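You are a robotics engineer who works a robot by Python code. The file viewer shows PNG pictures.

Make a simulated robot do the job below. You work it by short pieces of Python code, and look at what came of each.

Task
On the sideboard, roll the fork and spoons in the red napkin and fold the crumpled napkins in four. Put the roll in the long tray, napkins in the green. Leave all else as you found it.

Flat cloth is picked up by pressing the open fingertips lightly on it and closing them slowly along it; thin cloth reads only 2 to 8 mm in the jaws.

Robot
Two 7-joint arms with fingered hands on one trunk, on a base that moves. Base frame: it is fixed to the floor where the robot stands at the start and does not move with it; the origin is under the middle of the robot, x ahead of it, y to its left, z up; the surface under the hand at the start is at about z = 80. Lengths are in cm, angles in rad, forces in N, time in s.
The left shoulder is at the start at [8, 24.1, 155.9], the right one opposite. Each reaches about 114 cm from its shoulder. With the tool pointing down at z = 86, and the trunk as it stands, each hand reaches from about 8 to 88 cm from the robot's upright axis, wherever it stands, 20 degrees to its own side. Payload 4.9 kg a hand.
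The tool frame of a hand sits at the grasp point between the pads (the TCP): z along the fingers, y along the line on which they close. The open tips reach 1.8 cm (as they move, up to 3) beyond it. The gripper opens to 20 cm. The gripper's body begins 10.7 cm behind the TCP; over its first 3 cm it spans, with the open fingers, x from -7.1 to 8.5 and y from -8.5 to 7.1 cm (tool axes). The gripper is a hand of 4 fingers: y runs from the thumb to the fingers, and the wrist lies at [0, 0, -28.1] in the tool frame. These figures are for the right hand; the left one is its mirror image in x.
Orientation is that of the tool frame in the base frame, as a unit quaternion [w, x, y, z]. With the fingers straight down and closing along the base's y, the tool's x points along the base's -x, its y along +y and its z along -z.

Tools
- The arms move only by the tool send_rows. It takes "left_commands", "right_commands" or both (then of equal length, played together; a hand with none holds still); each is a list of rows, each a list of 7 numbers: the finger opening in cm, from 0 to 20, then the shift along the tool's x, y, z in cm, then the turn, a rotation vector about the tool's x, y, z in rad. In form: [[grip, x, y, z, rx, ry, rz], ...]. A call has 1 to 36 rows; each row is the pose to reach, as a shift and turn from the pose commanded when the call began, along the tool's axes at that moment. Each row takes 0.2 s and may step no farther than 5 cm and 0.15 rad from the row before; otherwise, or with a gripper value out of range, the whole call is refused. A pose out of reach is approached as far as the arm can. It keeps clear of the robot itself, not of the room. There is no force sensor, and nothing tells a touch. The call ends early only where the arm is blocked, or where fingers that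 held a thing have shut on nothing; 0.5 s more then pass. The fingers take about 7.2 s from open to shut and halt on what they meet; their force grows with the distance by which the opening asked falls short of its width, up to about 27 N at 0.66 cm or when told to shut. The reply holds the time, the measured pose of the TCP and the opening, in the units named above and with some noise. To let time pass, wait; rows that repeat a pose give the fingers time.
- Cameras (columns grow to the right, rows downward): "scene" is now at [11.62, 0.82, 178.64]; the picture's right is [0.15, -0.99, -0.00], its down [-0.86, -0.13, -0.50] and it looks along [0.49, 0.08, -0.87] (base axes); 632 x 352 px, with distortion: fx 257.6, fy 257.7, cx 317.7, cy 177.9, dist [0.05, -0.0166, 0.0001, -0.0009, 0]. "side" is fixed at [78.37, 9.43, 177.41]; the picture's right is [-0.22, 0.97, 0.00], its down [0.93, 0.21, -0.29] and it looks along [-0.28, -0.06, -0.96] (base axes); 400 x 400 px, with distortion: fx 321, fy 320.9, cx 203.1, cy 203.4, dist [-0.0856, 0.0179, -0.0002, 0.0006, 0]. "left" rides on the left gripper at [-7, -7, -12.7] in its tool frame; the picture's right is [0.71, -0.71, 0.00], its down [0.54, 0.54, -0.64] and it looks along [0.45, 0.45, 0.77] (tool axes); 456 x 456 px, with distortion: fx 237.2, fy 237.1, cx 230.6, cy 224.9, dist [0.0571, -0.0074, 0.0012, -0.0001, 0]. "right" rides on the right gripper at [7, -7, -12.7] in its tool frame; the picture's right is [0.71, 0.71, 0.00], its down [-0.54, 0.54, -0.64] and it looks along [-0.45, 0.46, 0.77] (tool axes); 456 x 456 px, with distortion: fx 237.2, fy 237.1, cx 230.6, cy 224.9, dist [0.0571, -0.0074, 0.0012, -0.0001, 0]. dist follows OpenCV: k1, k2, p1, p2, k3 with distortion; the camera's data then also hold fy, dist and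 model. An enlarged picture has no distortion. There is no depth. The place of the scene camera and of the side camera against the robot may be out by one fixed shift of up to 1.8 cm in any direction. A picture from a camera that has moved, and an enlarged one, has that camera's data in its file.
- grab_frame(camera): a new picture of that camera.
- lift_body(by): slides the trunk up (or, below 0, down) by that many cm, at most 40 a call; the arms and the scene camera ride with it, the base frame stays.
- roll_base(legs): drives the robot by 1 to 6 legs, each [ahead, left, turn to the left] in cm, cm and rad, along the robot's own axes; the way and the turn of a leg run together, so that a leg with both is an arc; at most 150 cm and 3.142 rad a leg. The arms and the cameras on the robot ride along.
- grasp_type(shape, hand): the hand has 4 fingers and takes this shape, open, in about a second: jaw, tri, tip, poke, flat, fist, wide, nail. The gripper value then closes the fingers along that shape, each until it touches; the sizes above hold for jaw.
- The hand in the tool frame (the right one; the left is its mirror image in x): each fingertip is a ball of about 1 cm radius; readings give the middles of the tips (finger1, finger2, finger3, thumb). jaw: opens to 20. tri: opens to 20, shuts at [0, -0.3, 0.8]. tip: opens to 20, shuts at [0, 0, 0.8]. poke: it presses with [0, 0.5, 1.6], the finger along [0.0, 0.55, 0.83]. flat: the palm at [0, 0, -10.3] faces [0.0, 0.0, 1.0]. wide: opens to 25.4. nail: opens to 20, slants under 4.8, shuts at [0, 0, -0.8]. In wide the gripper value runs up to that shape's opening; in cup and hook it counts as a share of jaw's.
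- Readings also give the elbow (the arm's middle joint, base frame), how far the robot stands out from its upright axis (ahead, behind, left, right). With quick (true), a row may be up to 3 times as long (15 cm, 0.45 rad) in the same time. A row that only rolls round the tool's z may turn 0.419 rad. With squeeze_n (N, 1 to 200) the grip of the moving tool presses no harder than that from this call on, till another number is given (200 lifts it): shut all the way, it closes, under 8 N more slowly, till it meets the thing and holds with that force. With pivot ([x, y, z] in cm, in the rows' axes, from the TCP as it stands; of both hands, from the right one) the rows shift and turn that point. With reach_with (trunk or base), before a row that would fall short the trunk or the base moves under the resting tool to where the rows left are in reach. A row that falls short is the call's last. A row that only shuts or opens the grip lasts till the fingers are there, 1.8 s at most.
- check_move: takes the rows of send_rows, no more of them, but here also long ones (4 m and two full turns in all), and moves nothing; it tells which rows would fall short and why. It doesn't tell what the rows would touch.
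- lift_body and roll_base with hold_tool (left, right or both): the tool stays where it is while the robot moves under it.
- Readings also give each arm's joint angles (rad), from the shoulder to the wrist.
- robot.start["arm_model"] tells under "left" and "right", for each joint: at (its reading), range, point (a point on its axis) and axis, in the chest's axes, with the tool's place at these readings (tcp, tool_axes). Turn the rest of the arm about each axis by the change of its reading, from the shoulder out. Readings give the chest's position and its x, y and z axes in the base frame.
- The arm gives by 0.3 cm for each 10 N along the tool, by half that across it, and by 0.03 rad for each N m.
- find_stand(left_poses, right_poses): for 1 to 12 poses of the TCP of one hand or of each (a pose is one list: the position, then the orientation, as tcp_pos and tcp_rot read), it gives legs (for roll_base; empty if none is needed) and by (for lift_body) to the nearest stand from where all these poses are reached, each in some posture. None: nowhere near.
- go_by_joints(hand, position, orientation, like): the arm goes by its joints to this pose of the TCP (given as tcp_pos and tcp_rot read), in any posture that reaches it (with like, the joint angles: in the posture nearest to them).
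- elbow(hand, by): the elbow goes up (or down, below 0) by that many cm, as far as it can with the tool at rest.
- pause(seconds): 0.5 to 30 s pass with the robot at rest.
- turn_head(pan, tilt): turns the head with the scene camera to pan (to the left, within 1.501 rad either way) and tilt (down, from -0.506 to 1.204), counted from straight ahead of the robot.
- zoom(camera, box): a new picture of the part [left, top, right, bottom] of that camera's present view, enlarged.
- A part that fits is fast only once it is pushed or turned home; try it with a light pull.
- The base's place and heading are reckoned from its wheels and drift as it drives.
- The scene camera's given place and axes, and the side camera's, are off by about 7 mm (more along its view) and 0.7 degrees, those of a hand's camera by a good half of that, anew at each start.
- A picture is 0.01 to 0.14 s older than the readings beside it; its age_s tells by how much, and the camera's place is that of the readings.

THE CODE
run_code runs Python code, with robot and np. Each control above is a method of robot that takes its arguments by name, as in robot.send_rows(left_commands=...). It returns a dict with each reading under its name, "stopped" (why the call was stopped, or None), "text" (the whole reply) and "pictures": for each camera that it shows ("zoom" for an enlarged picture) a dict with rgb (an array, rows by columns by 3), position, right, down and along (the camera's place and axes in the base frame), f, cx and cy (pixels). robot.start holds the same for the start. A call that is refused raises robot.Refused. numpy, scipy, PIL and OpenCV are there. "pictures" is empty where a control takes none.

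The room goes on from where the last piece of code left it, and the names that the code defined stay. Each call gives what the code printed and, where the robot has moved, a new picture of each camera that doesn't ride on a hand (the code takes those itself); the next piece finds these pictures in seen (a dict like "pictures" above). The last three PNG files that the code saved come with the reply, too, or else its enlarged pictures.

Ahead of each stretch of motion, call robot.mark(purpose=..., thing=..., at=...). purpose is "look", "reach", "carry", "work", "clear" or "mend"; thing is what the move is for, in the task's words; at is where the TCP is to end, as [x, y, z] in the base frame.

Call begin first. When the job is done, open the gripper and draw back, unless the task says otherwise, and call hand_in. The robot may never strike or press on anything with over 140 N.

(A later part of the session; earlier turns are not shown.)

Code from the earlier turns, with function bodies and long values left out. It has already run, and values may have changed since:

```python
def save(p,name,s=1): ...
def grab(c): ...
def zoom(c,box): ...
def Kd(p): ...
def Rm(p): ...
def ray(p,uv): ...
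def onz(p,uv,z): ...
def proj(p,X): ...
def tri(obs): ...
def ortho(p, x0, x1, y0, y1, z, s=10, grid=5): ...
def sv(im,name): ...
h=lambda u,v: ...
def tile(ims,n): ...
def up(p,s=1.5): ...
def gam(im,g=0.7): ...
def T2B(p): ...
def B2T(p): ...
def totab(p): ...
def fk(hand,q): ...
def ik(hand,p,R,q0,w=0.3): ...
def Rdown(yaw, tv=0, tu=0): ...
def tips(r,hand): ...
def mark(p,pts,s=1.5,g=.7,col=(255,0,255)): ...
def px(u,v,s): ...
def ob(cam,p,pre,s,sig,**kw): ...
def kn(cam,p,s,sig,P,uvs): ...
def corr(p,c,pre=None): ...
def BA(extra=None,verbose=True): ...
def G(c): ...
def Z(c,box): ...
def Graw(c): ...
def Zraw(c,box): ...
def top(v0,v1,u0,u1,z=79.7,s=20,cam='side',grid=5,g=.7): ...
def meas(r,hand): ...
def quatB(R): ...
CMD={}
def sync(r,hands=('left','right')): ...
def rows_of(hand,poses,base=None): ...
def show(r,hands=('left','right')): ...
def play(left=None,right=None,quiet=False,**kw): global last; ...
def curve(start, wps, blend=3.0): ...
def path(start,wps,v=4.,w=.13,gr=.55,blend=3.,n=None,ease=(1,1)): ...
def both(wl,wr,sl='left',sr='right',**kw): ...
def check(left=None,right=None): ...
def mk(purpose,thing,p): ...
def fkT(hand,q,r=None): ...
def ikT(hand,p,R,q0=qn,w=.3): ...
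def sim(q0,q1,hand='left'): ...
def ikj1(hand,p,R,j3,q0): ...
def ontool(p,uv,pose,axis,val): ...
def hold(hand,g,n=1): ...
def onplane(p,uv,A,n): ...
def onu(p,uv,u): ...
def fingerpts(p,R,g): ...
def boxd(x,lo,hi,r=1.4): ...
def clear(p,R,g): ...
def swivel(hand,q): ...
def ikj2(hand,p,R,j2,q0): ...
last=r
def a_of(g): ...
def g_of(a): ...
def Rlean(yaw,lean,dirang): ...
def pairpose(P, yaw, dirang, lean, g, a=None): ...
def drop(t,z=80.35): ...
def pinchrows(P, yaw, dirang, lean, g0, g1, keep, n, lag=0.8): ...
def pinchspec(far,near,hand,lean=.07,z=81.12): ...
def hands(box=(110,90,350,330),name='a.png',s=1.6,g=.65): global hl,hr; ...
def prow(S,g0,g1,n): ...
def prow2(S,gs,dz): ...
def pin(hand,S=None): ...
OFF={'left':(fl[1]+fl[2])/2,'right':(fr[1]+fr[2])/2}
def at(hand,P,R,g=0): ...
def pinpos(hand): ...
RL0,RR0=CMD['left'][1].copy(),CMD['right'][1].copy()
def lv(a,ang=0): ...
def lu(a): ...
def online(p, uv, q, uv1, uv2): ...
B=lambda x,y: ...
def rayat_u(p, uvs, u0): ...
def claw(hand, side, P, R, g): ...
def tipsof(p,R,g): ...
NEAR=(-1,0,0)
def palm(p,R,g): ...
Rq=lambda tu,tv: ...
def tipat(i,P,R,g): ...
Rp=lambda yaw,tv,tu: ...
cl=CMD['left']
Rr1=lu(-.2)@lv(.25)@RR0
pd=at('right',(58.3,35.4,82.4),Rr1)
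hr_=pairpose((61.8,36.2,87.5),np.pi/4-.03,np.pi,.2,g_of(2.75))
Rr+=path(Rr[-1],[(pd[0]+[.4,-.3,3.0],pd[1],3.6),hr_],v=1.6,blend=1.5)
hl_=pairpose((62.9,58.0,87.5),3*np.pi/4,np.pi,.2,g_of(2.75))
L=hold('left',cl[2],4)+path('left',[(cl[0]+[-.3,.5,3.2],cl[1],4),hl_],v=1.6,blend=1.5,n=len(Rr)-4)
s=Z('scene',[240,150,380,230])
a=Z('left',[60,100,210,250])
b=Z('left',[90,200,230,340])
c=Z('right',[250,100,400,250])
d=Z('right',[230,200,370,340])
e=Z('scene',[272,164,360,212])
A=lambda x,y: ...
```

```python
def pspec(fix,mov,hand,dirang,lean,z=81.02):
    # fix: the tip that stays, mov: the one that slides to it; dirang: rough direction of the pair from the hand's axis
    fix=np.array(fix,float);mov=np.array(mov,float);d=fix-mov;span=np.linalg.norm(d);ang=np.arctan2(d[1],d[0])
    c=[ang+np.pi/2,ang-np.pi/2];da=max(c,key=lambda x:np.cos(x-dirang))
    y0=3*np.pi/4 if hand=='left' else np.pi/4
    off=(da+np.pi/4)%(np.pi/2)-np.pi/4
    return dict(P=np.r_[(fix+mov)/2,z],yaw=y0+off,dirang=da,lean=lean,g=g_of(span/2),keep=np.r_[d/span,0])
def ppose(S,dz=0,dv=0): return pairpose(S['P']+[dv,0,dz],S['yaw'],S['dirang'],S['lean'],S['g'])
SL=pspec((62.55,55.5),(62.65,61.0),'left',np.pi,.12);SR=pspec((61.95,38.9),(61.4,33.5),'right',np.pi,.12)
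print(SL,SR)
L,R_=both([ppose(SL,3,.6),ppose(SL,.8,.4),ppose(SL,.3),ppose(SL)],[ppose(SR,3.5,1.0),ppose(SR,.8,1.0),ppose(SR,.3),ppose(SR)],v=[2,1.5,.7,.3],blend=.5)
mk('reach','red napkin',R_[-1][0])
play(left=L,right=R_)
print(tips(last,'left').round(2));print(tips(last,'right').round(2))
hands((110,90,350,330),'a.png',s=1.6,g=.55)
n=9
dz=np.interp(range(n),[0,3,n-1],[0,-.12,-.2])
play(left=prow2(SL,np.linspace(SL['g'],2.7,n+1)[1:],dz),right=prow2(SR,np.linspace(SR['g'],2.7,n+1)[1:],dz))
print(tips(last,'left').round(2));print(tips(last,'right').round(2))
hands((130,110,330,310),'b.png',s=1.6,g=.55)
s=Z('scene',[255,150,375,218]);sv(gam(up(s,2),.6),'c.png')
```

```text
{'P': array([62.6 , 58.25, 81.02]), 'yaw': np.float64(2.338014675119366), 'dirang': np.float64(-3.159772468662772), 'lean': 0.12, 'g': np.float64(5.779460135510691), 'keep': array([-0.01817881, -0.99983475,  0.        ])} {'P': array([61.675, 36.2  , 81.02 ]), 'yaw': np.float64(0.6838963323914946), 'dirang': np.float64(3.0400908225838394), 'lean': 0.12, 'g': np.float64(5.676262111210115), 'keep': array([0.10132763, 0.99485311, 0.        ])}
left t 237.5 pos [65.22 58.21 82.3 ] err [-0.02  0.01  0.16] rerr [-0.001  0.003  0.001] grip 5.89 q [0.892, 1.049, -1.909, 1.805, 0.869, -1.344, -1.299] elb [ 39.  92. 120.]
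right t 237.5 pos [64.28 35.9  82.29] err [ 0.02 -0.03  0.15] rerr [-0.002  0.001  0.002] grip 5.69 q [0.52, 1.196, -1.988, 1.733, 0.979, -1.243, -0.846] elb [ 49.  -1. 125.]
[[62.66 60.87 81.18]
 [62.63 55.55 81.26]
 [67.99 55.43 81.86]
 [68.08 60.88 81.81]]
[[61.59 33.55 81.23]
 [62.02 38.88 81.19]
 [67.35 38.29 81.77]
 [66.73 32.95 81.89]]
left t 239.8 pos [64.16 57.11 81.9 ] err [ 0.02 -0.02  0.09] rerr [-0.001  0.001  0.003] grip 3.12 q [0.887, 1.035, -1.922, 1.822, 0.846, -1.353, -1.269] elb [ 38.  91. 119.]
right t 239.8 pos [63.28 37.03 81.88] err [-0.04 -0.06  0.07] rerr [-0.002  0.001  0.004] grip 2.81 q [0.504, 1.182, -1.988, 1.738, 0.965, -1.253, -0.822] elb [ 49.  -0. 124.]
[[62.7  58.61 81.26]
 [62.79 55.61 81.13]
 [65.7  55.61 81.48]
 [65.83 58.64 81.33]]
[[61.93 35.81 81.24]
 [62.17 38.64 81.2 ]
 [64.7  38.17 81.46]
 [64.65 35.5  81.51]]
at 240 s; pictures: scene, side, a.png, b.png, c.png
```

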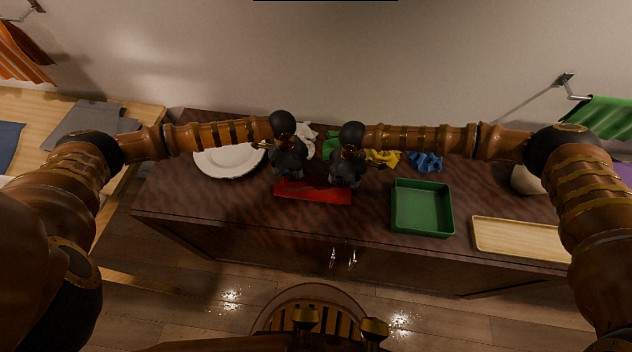

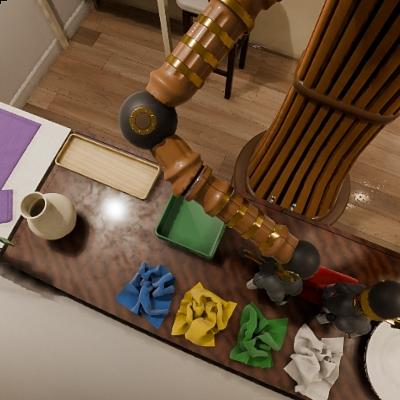

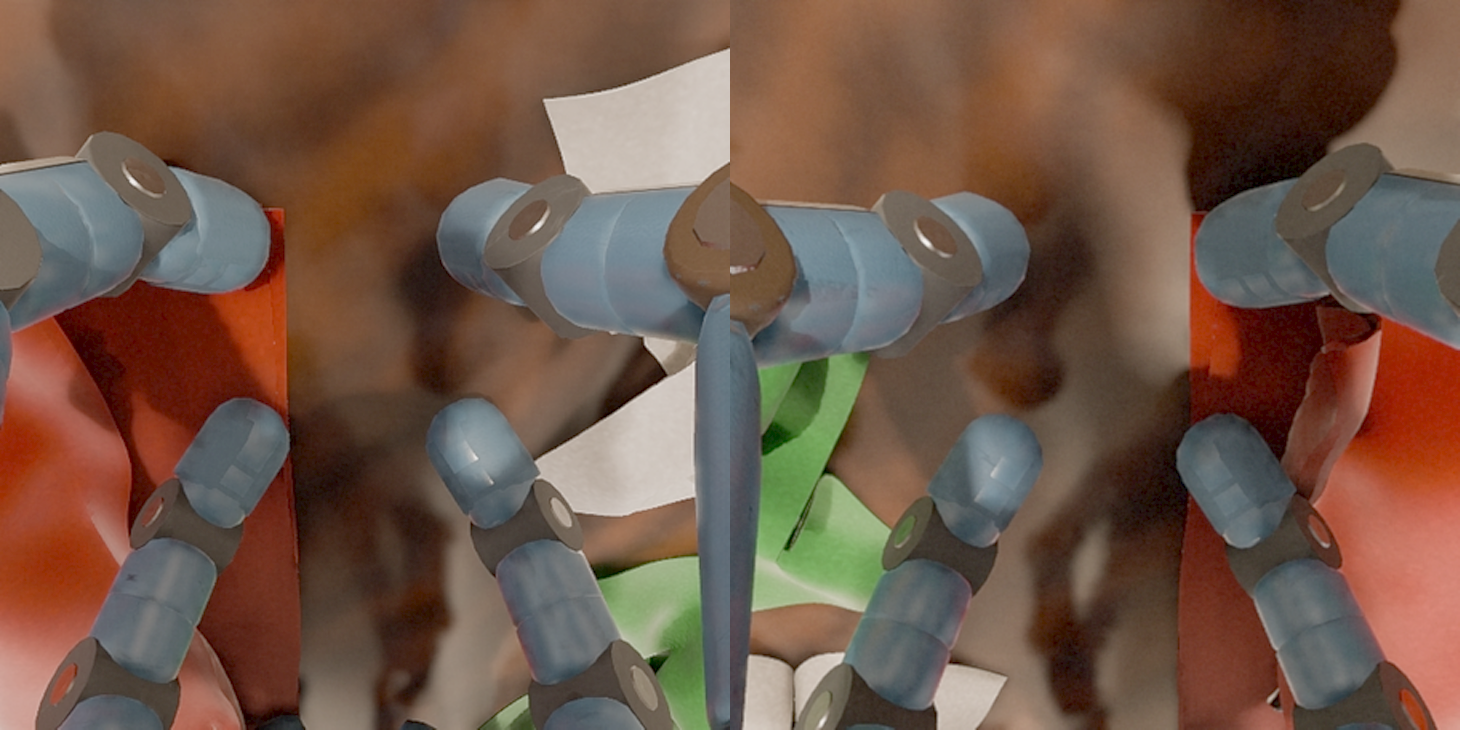

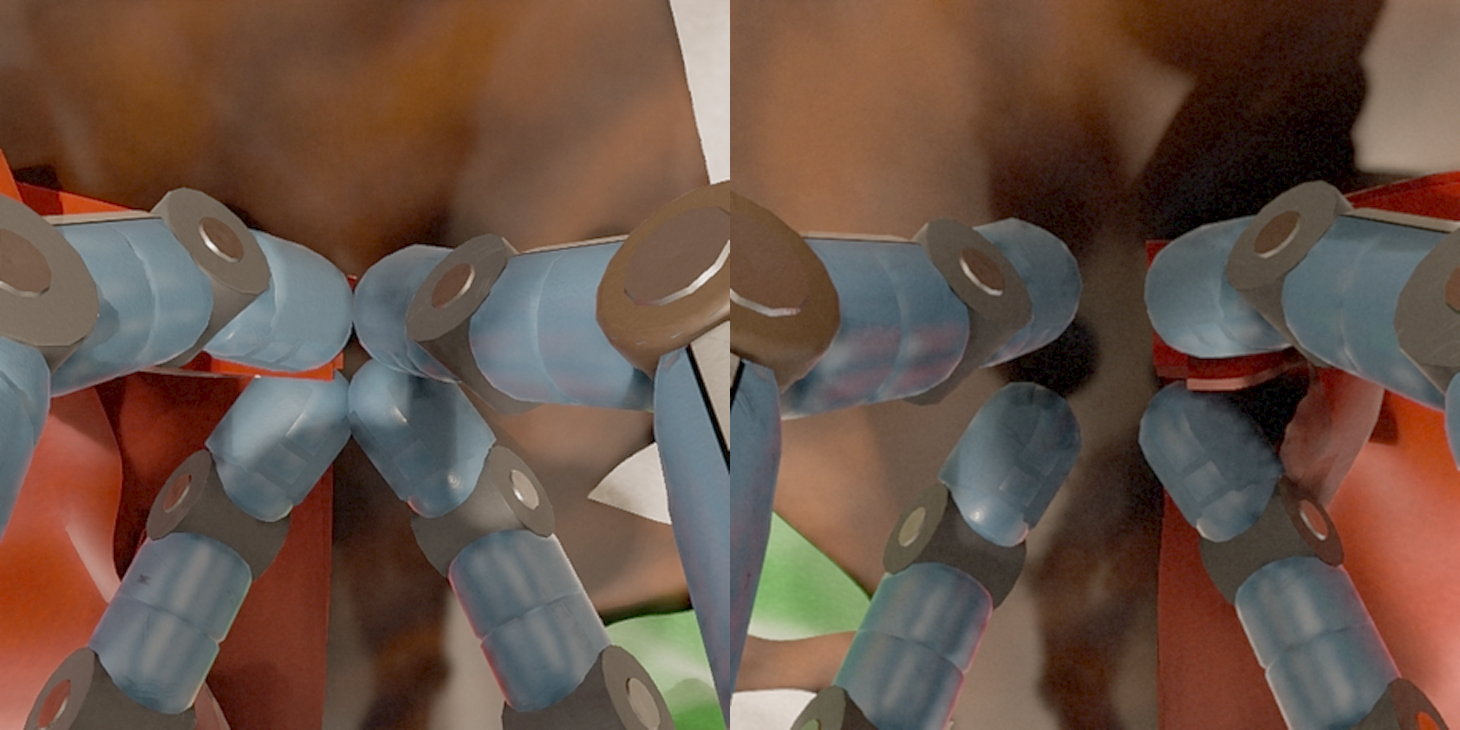

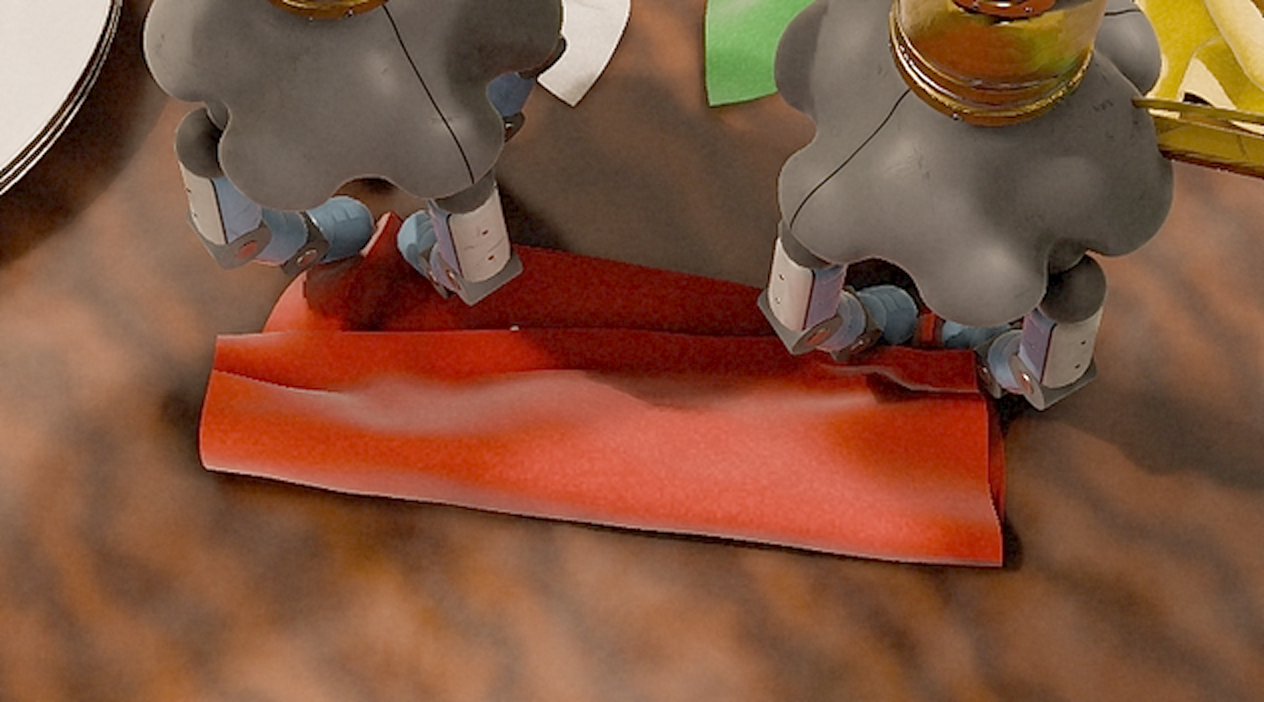

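```python
gs=[2.3,1.9,1.5,1.1,.7,.3,0,0];dz=[-.22,-.24,-.24,-.22,-.2,-.15,-.1,-.1]
play(left=prow2(SL,gs,dz),right=prow2(SR,gs,dz))
print(last['left_fingertips'],last['right_fingertips'])
def setoff(hand,side):
    t=tips(last,hand);i=np.argsort(-(t@np.array(side,float)))[:2];OFF[hand]=np.array(last[hand+'_fingertips'])[i].mean(0);return t[i].mean(0)
print(setoff('left',NEAR),setoff('right',NEAR))
RL0,RR0=CMD['left'][1].copy(),CMD['right'][1].copy()
wl=[at('left',(62.2,57.0,83.4),RL0),at('left',(60.4,57.3,86.0),lv(-.1)@RL0)]
wr=[at('right',(61.5,37.6,83.2),RR0),at('right',(59.9,37.3,85.5),lv(-.1)@RR0)]
L,R_=both(wl,wr,v=.7,blend=1)
mk('work','red napkin',wr[-1][0])
play(left=L,right=R_)
hands((60,90,400,430),'b.png',s=1.6,g=.55)
s=Z('scene',[255,150,375,218]);sv(gam(up(s,2),.6),'c.png')
sv(top(43,73,30,68,z=80.4,s=26),'a.png')
```

```text
left t 256.9 pos [63.63 56.66 82.14] err [0.03 0.05 0.29] rerr [-0.004 -0.002  0.003] grip 0.0 q [0.888, 1.031, -1.925, 1.84, 0.84, -1.36, -1.255] elb [ 38.  91. 119.]
right t 256.9 pos [62.89 37.54 82.14] err [ 0.03 -0.13  0.29] rerr [-0.003 -0.006  0.002] grip 0.0 q [0.497, 1.18, -1.986, 1.749, 0.955, -1.262, -0.805] elb [ 49.   0. 124.]
[[-1.26, -0.23, 0.83], [0.2, 1.19, 0.81], [0.69, 0.09, 1.22], [0.04, -0.99, 1.04]] [[1.25, -0.24, 0.67], [0.09, 1.19, 0.77], [-0.61, 0.1, 1.1], [0.0, -1.03, 1.09]]
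[63.01833497 56.69969626 81.23886346] [62.16871869 37.47459821 81.32390615]
left t 260.1 pos [60.97 57.34 86.91] err [ 0.06  0.09 -0.05] rerr [0.004 0.002 0.002] grip 0.0 q [0.977, 1.07, -1.96, 2.049, 0.74, -1.419, -1.152] elb [ 36.  94. 120.]
right t 260.1 pos [60.52 37.35 86.31] err [-0.02 -0.01 -0.07] rerr [0.002 0.004 0.003] grip 0.0 q [0.539, 1.223, -2.005, 1.939, 0.85, -1.33, -0.66] elb [ 49.  -2. 126.]
at 264 s; pictures: scene, side, b.png, c.png, a.png
```

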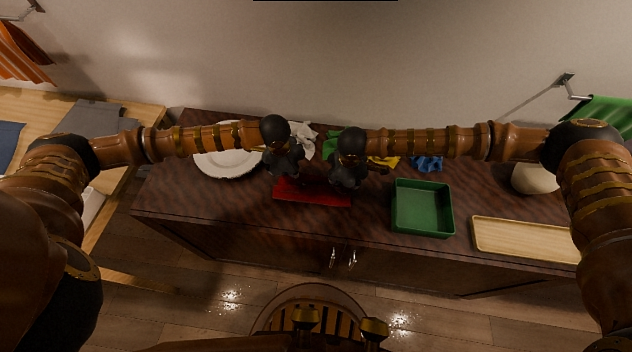

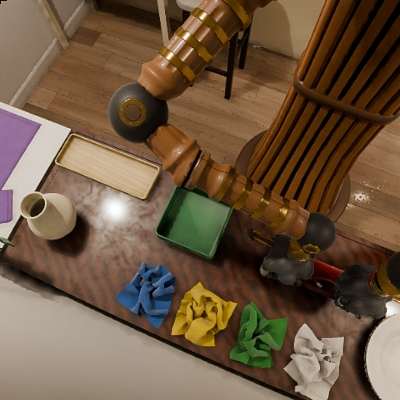

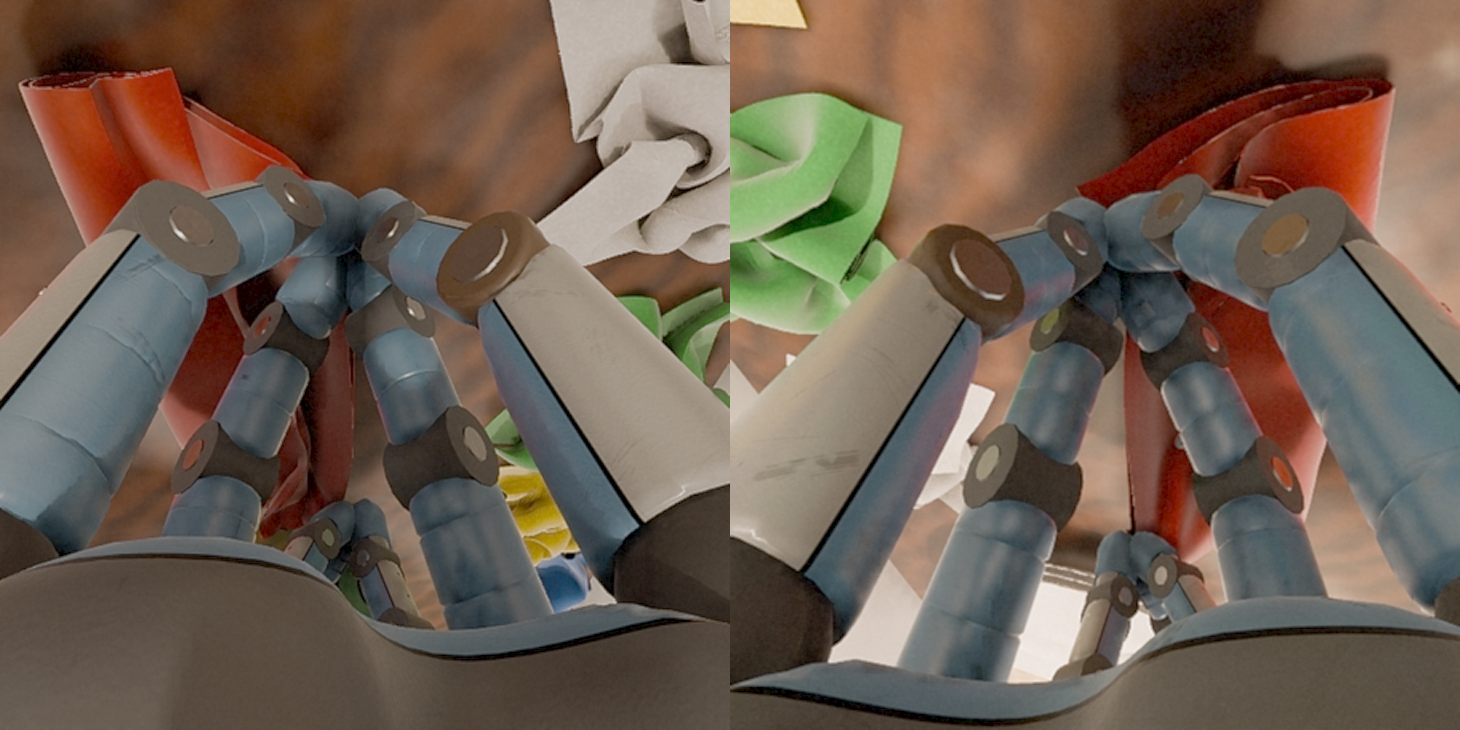

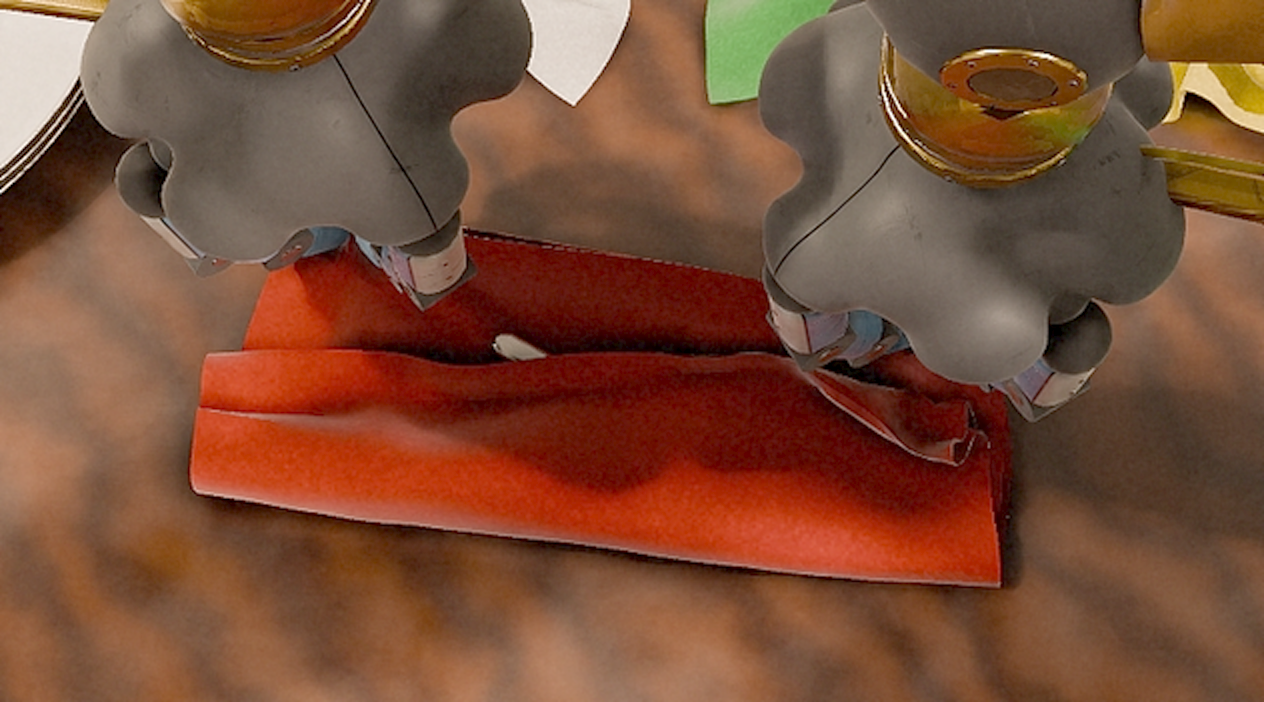

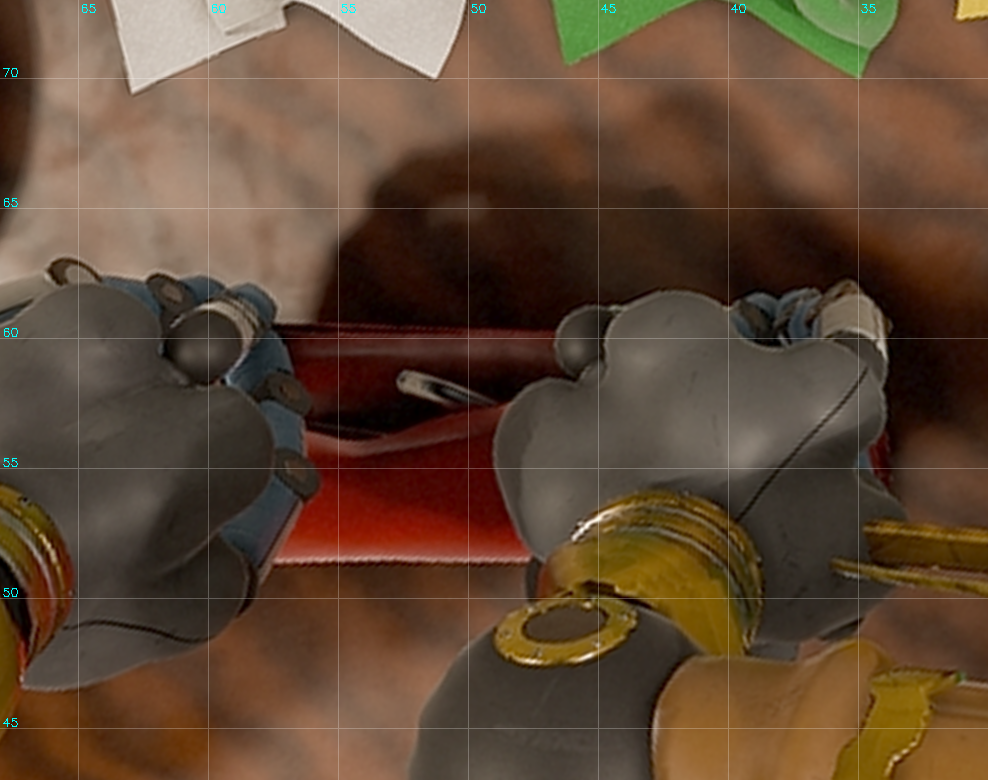

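```python
wl=[at('left',(57.6,57.4,87.4),lv(-.3)@RL0)]
wr=[at('right',(57.2,37.2,87.0),lv(-.3)@RR0)]
L,R_=both(wl,wr,v=.6,blend=1)
mk('work','red napkin',wr[-1][0])
play(left=L,right=R_)
hands((60,90,400,430),'b.png',s=1.6,g=.55)
s=Z('scene',[255,155,375,223]);sv(gam(up(s,2),.6),'c.png')
sv(top(43,73,30,68,z=80.4,s=26),'a.png')
```

```text
left t 266.9 pos [57.91 57.39 88.36] err [-0.    0.03 -0.08] rerr [-0.001 -0.001  0.001] grip 0.0 q [1.086, 1.058, -2.112, 2.231, 0.429, -1.415, -1.018] elb [ 32.  96. 119.]
right t 266.9 pos [57.59 37.2  87.89] err [-0.06 -0.07 -0.1 ] rerr [ 0.003  0.003 -0.004] grip 0.0 q [0.557, 1.206, -2.094, 2.11, 0.56, -1.442, -0.456] elb [ 48.  -2. 125.]
at 271 s; pictures: scene, side, b.png, c.png, a.png
```

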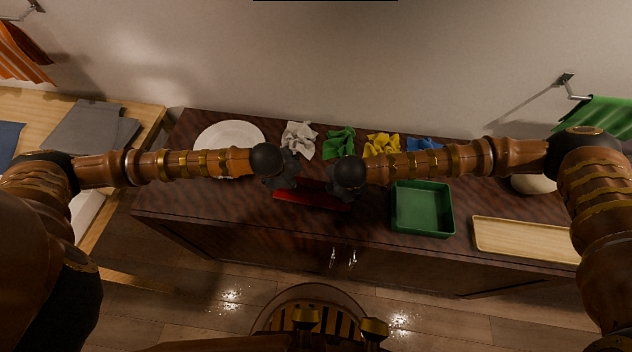

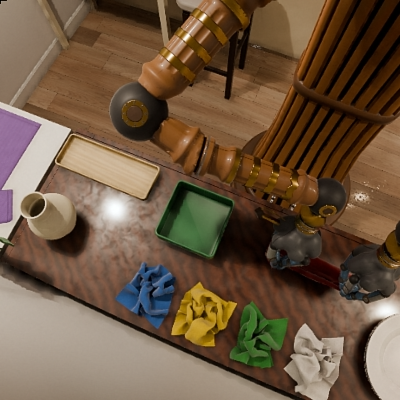

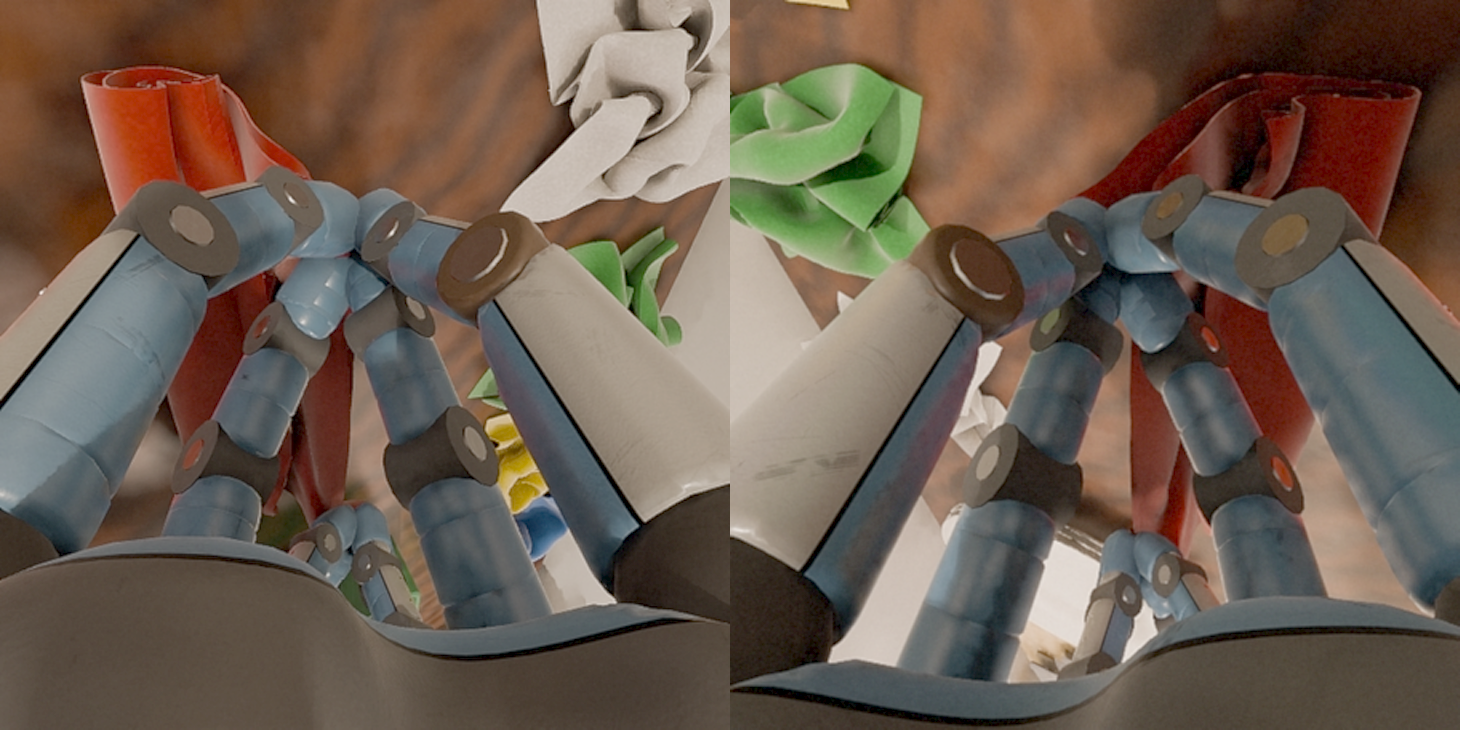

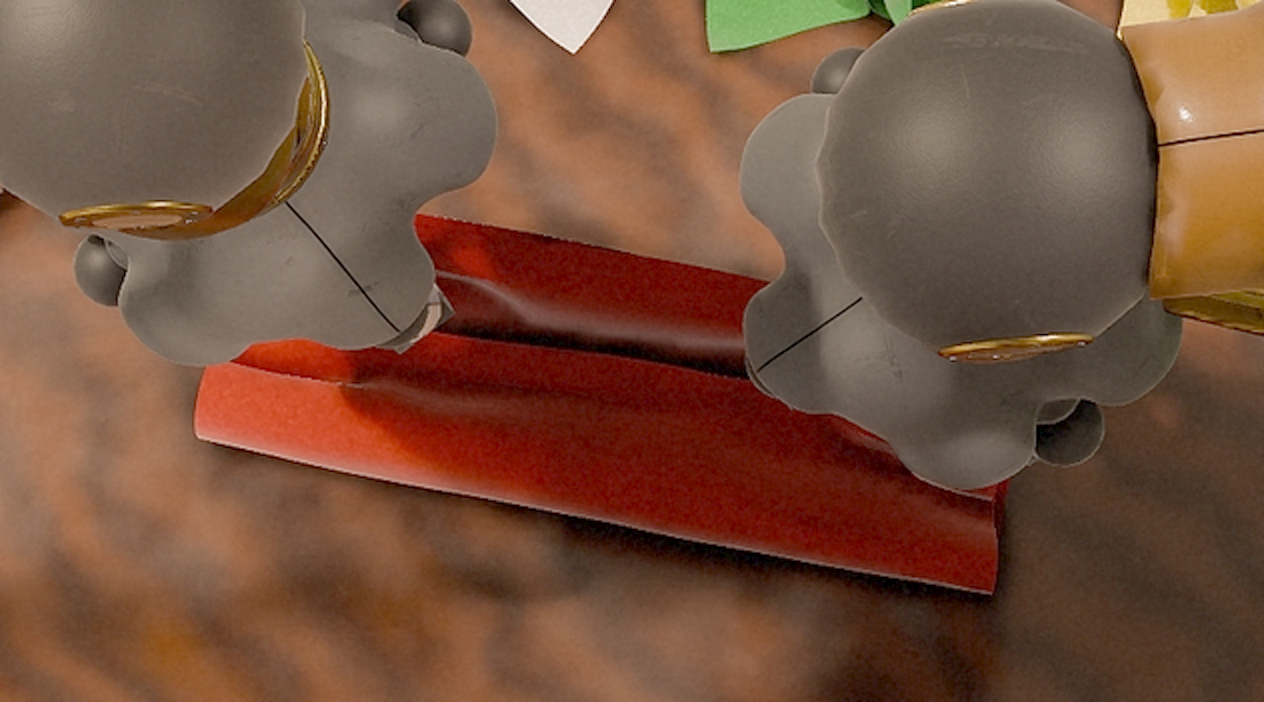

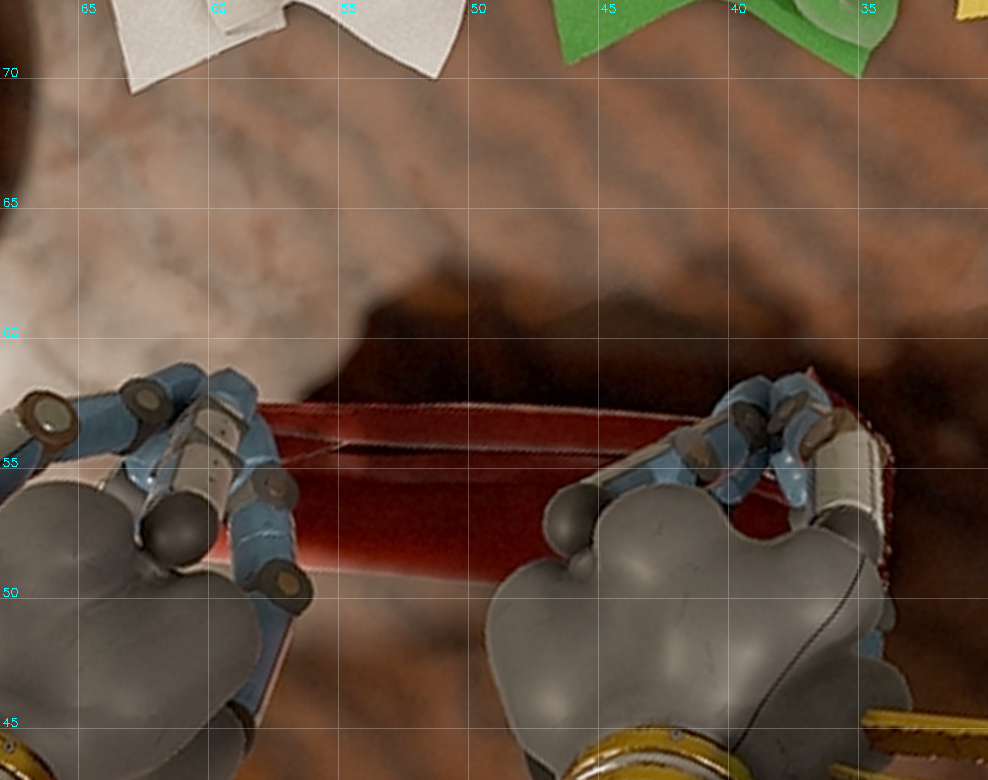

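```python
wl=[at('left',(54.6,57.5,86.6),lv(-.45)@RL0),at('left',(52.0,57.6,84.4),lv(-.58)@RL0)]
wr=[at('right',(53.6,37.1,86.6),lv(-.45)@RR0),at('right',(50.4,37.0,84.4),lv(-.58)@RR0)]
L,R_=both(wl,wr,v=.7,blend=1.5)
mk('work','red napkin',wr[-1][0])
play(left=L,right=R_)
hands((60,90,400,430),'b.png',s=1.6,g=.55)
s=Z('scene',[255,160,375,228]);sv(gam(up(s,2),.6),'c.png')
sv(top(40,70,30,68,z=80.4,s=26),'a.png')
```

```text
left t 274.4 pos [52.05 57.54 85.48] err [ 0.04 -0.01 -0.01] rerr [-0.002  0.    -0.   ] grip 0.0 q [1.216, 1.007, -2.482, 2.306, -0.159, -1.382, -0.808] elb [ 27.  97. 116.]
right t 274.4 pos [50.56 37.04 85.42] err [-0.   -0.02 -0.06] rerr [ 0.001 -0.003  0.002] grip 0.0 q [0.503, 1.087, -2.354, 2.203, 0.075, -1.674, -0.197] elb [ 47.   0. 120.]
at 278 s; pictures: scene, side, b.png, c.png, a.png
```

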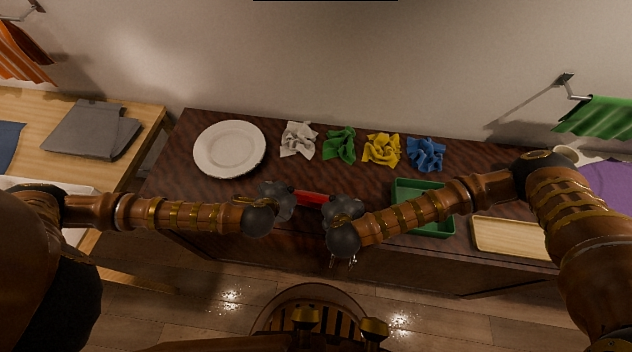

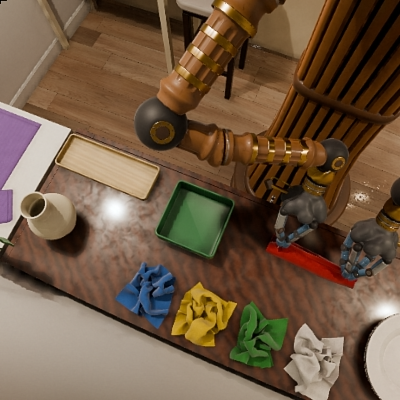

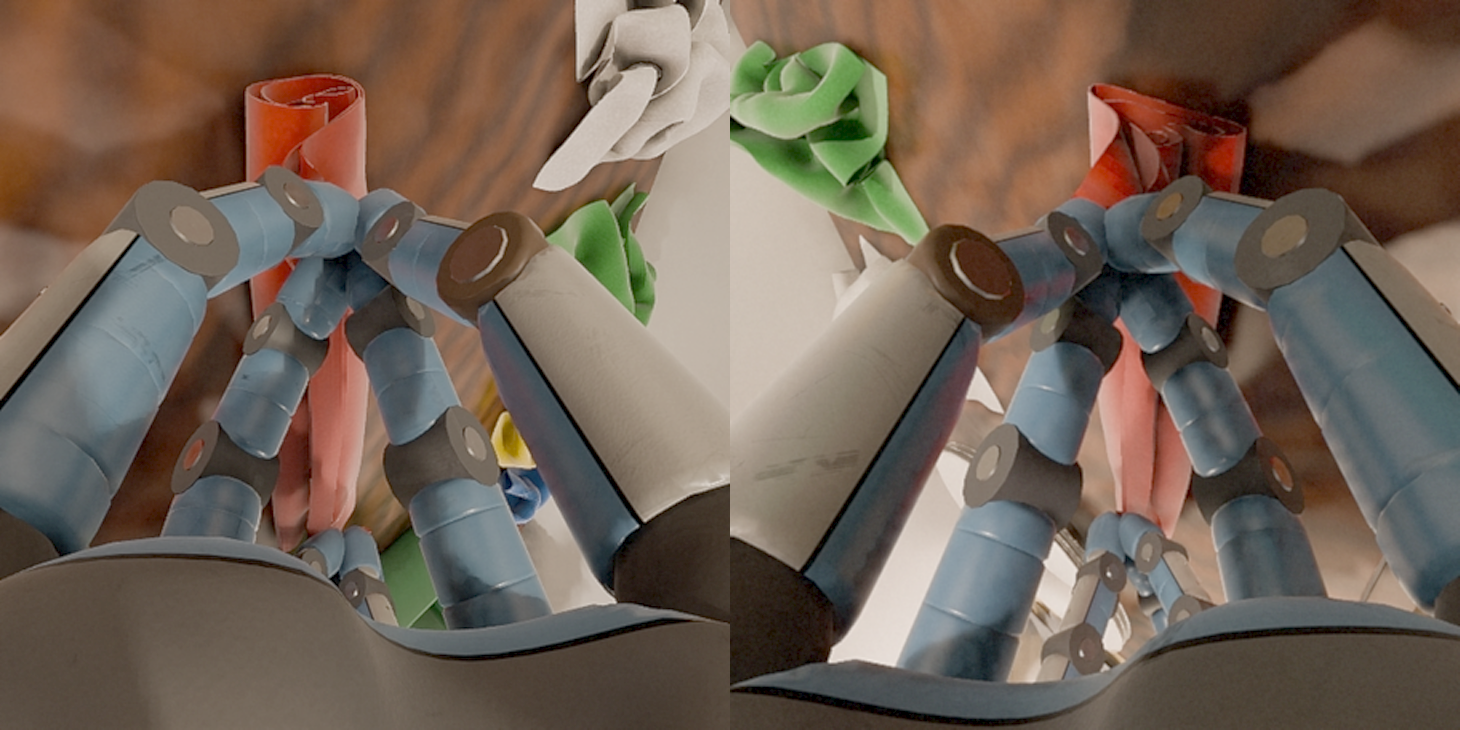

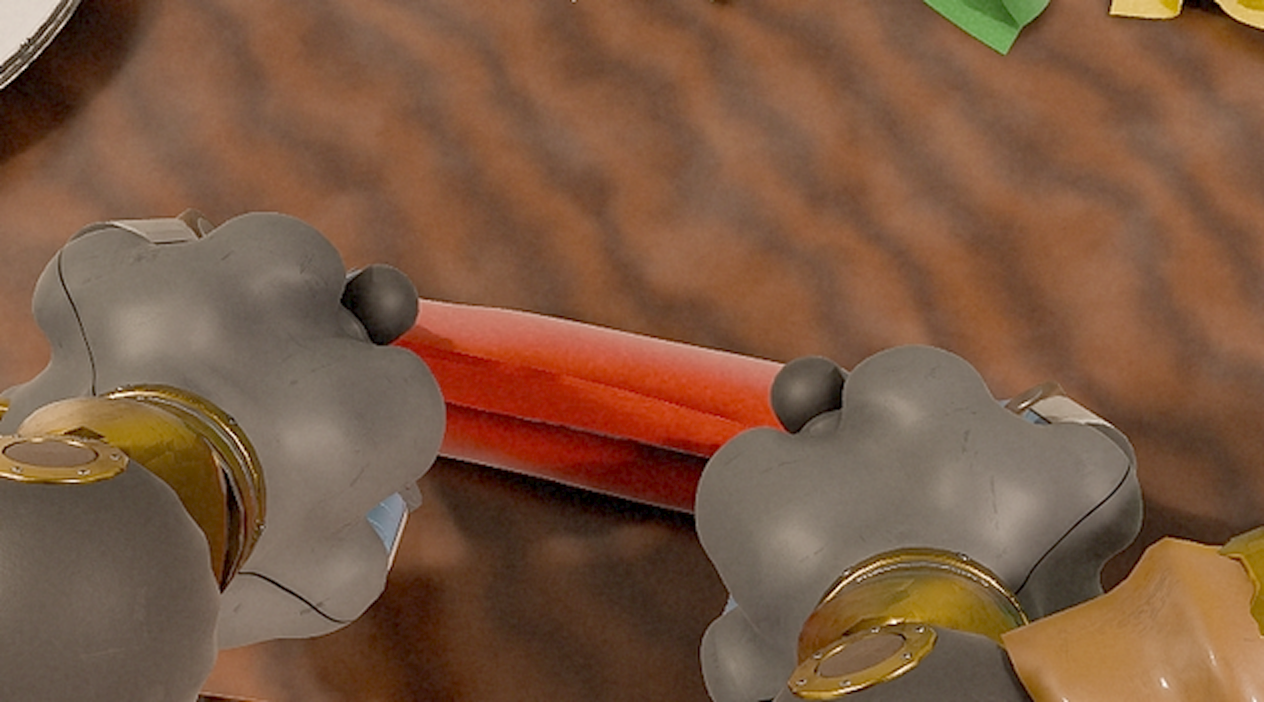

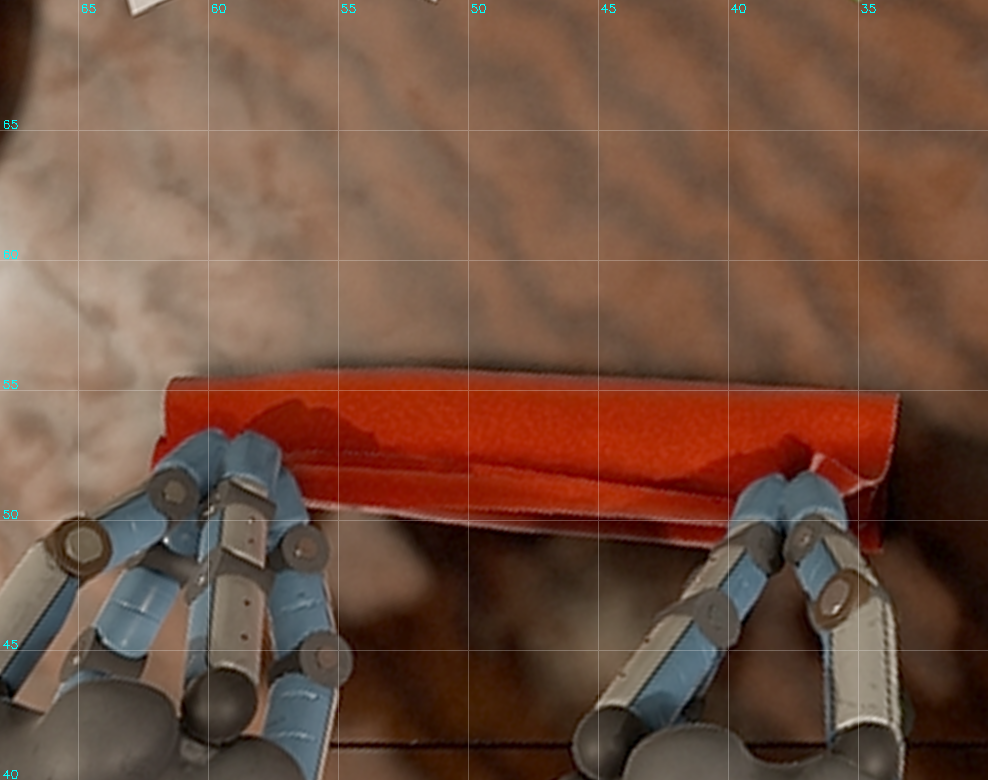

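```python
wl=[at('left',(50.6,57.7,83.9),lv(-.6)@RL0),at('left',(49.4,57.7,82.7),lv(-.62)@RL0)]
wr=[at('right',(48.9,36.9,84.0),lv(-.6)@RR0),at('right',(47.7,36.9,82.7),lv(-.62)@RR0)]
L,R_=both(wl,wr,v=.6,blend=1)
print(clear(*wl[-1]),clear(*wr[-1]))
mk('work','red napkin',wr[-1][0])
play(left=L,right=R_)
hands((100,90,340,330),'b.png',s=1.6,g=.55)
s=Z('scene',[255,160,375,228]);sv(gam(up(s,2),.6),'c.png')
sv(top(40,70,30,68,z=80.4,s=26),'a.png')
```

```text
[np.float64(31.97), np.float64(58.31), np.float64(81.71)] [np.float64(11.32), np.float64(37.79), np.float64(81.64)]
left t 280.7 pos [49.98 57.6  84.39] err [ 0.61 -0.06  0.6 ] rerr [-0.006  0.016 -0.004] grip 0.0 q [1.248, 0.995, -2.564, 2.3, -0.255, -1.374, -0.773] elb [ 25.  98. 116.]
right t 280.7 pos [48.15 36.98 84.16] err [0.32 0.02 0.38] rerr [ 0.005  0.006 -0.002] grip 0.0 q [0.485, 1.042, -2.414, 2.194, -0.002, -1.723, -0.15] elb [ 46.   1. 118.]
at 285 s; pictures: scene, side, b.png, c.png, a.png
```

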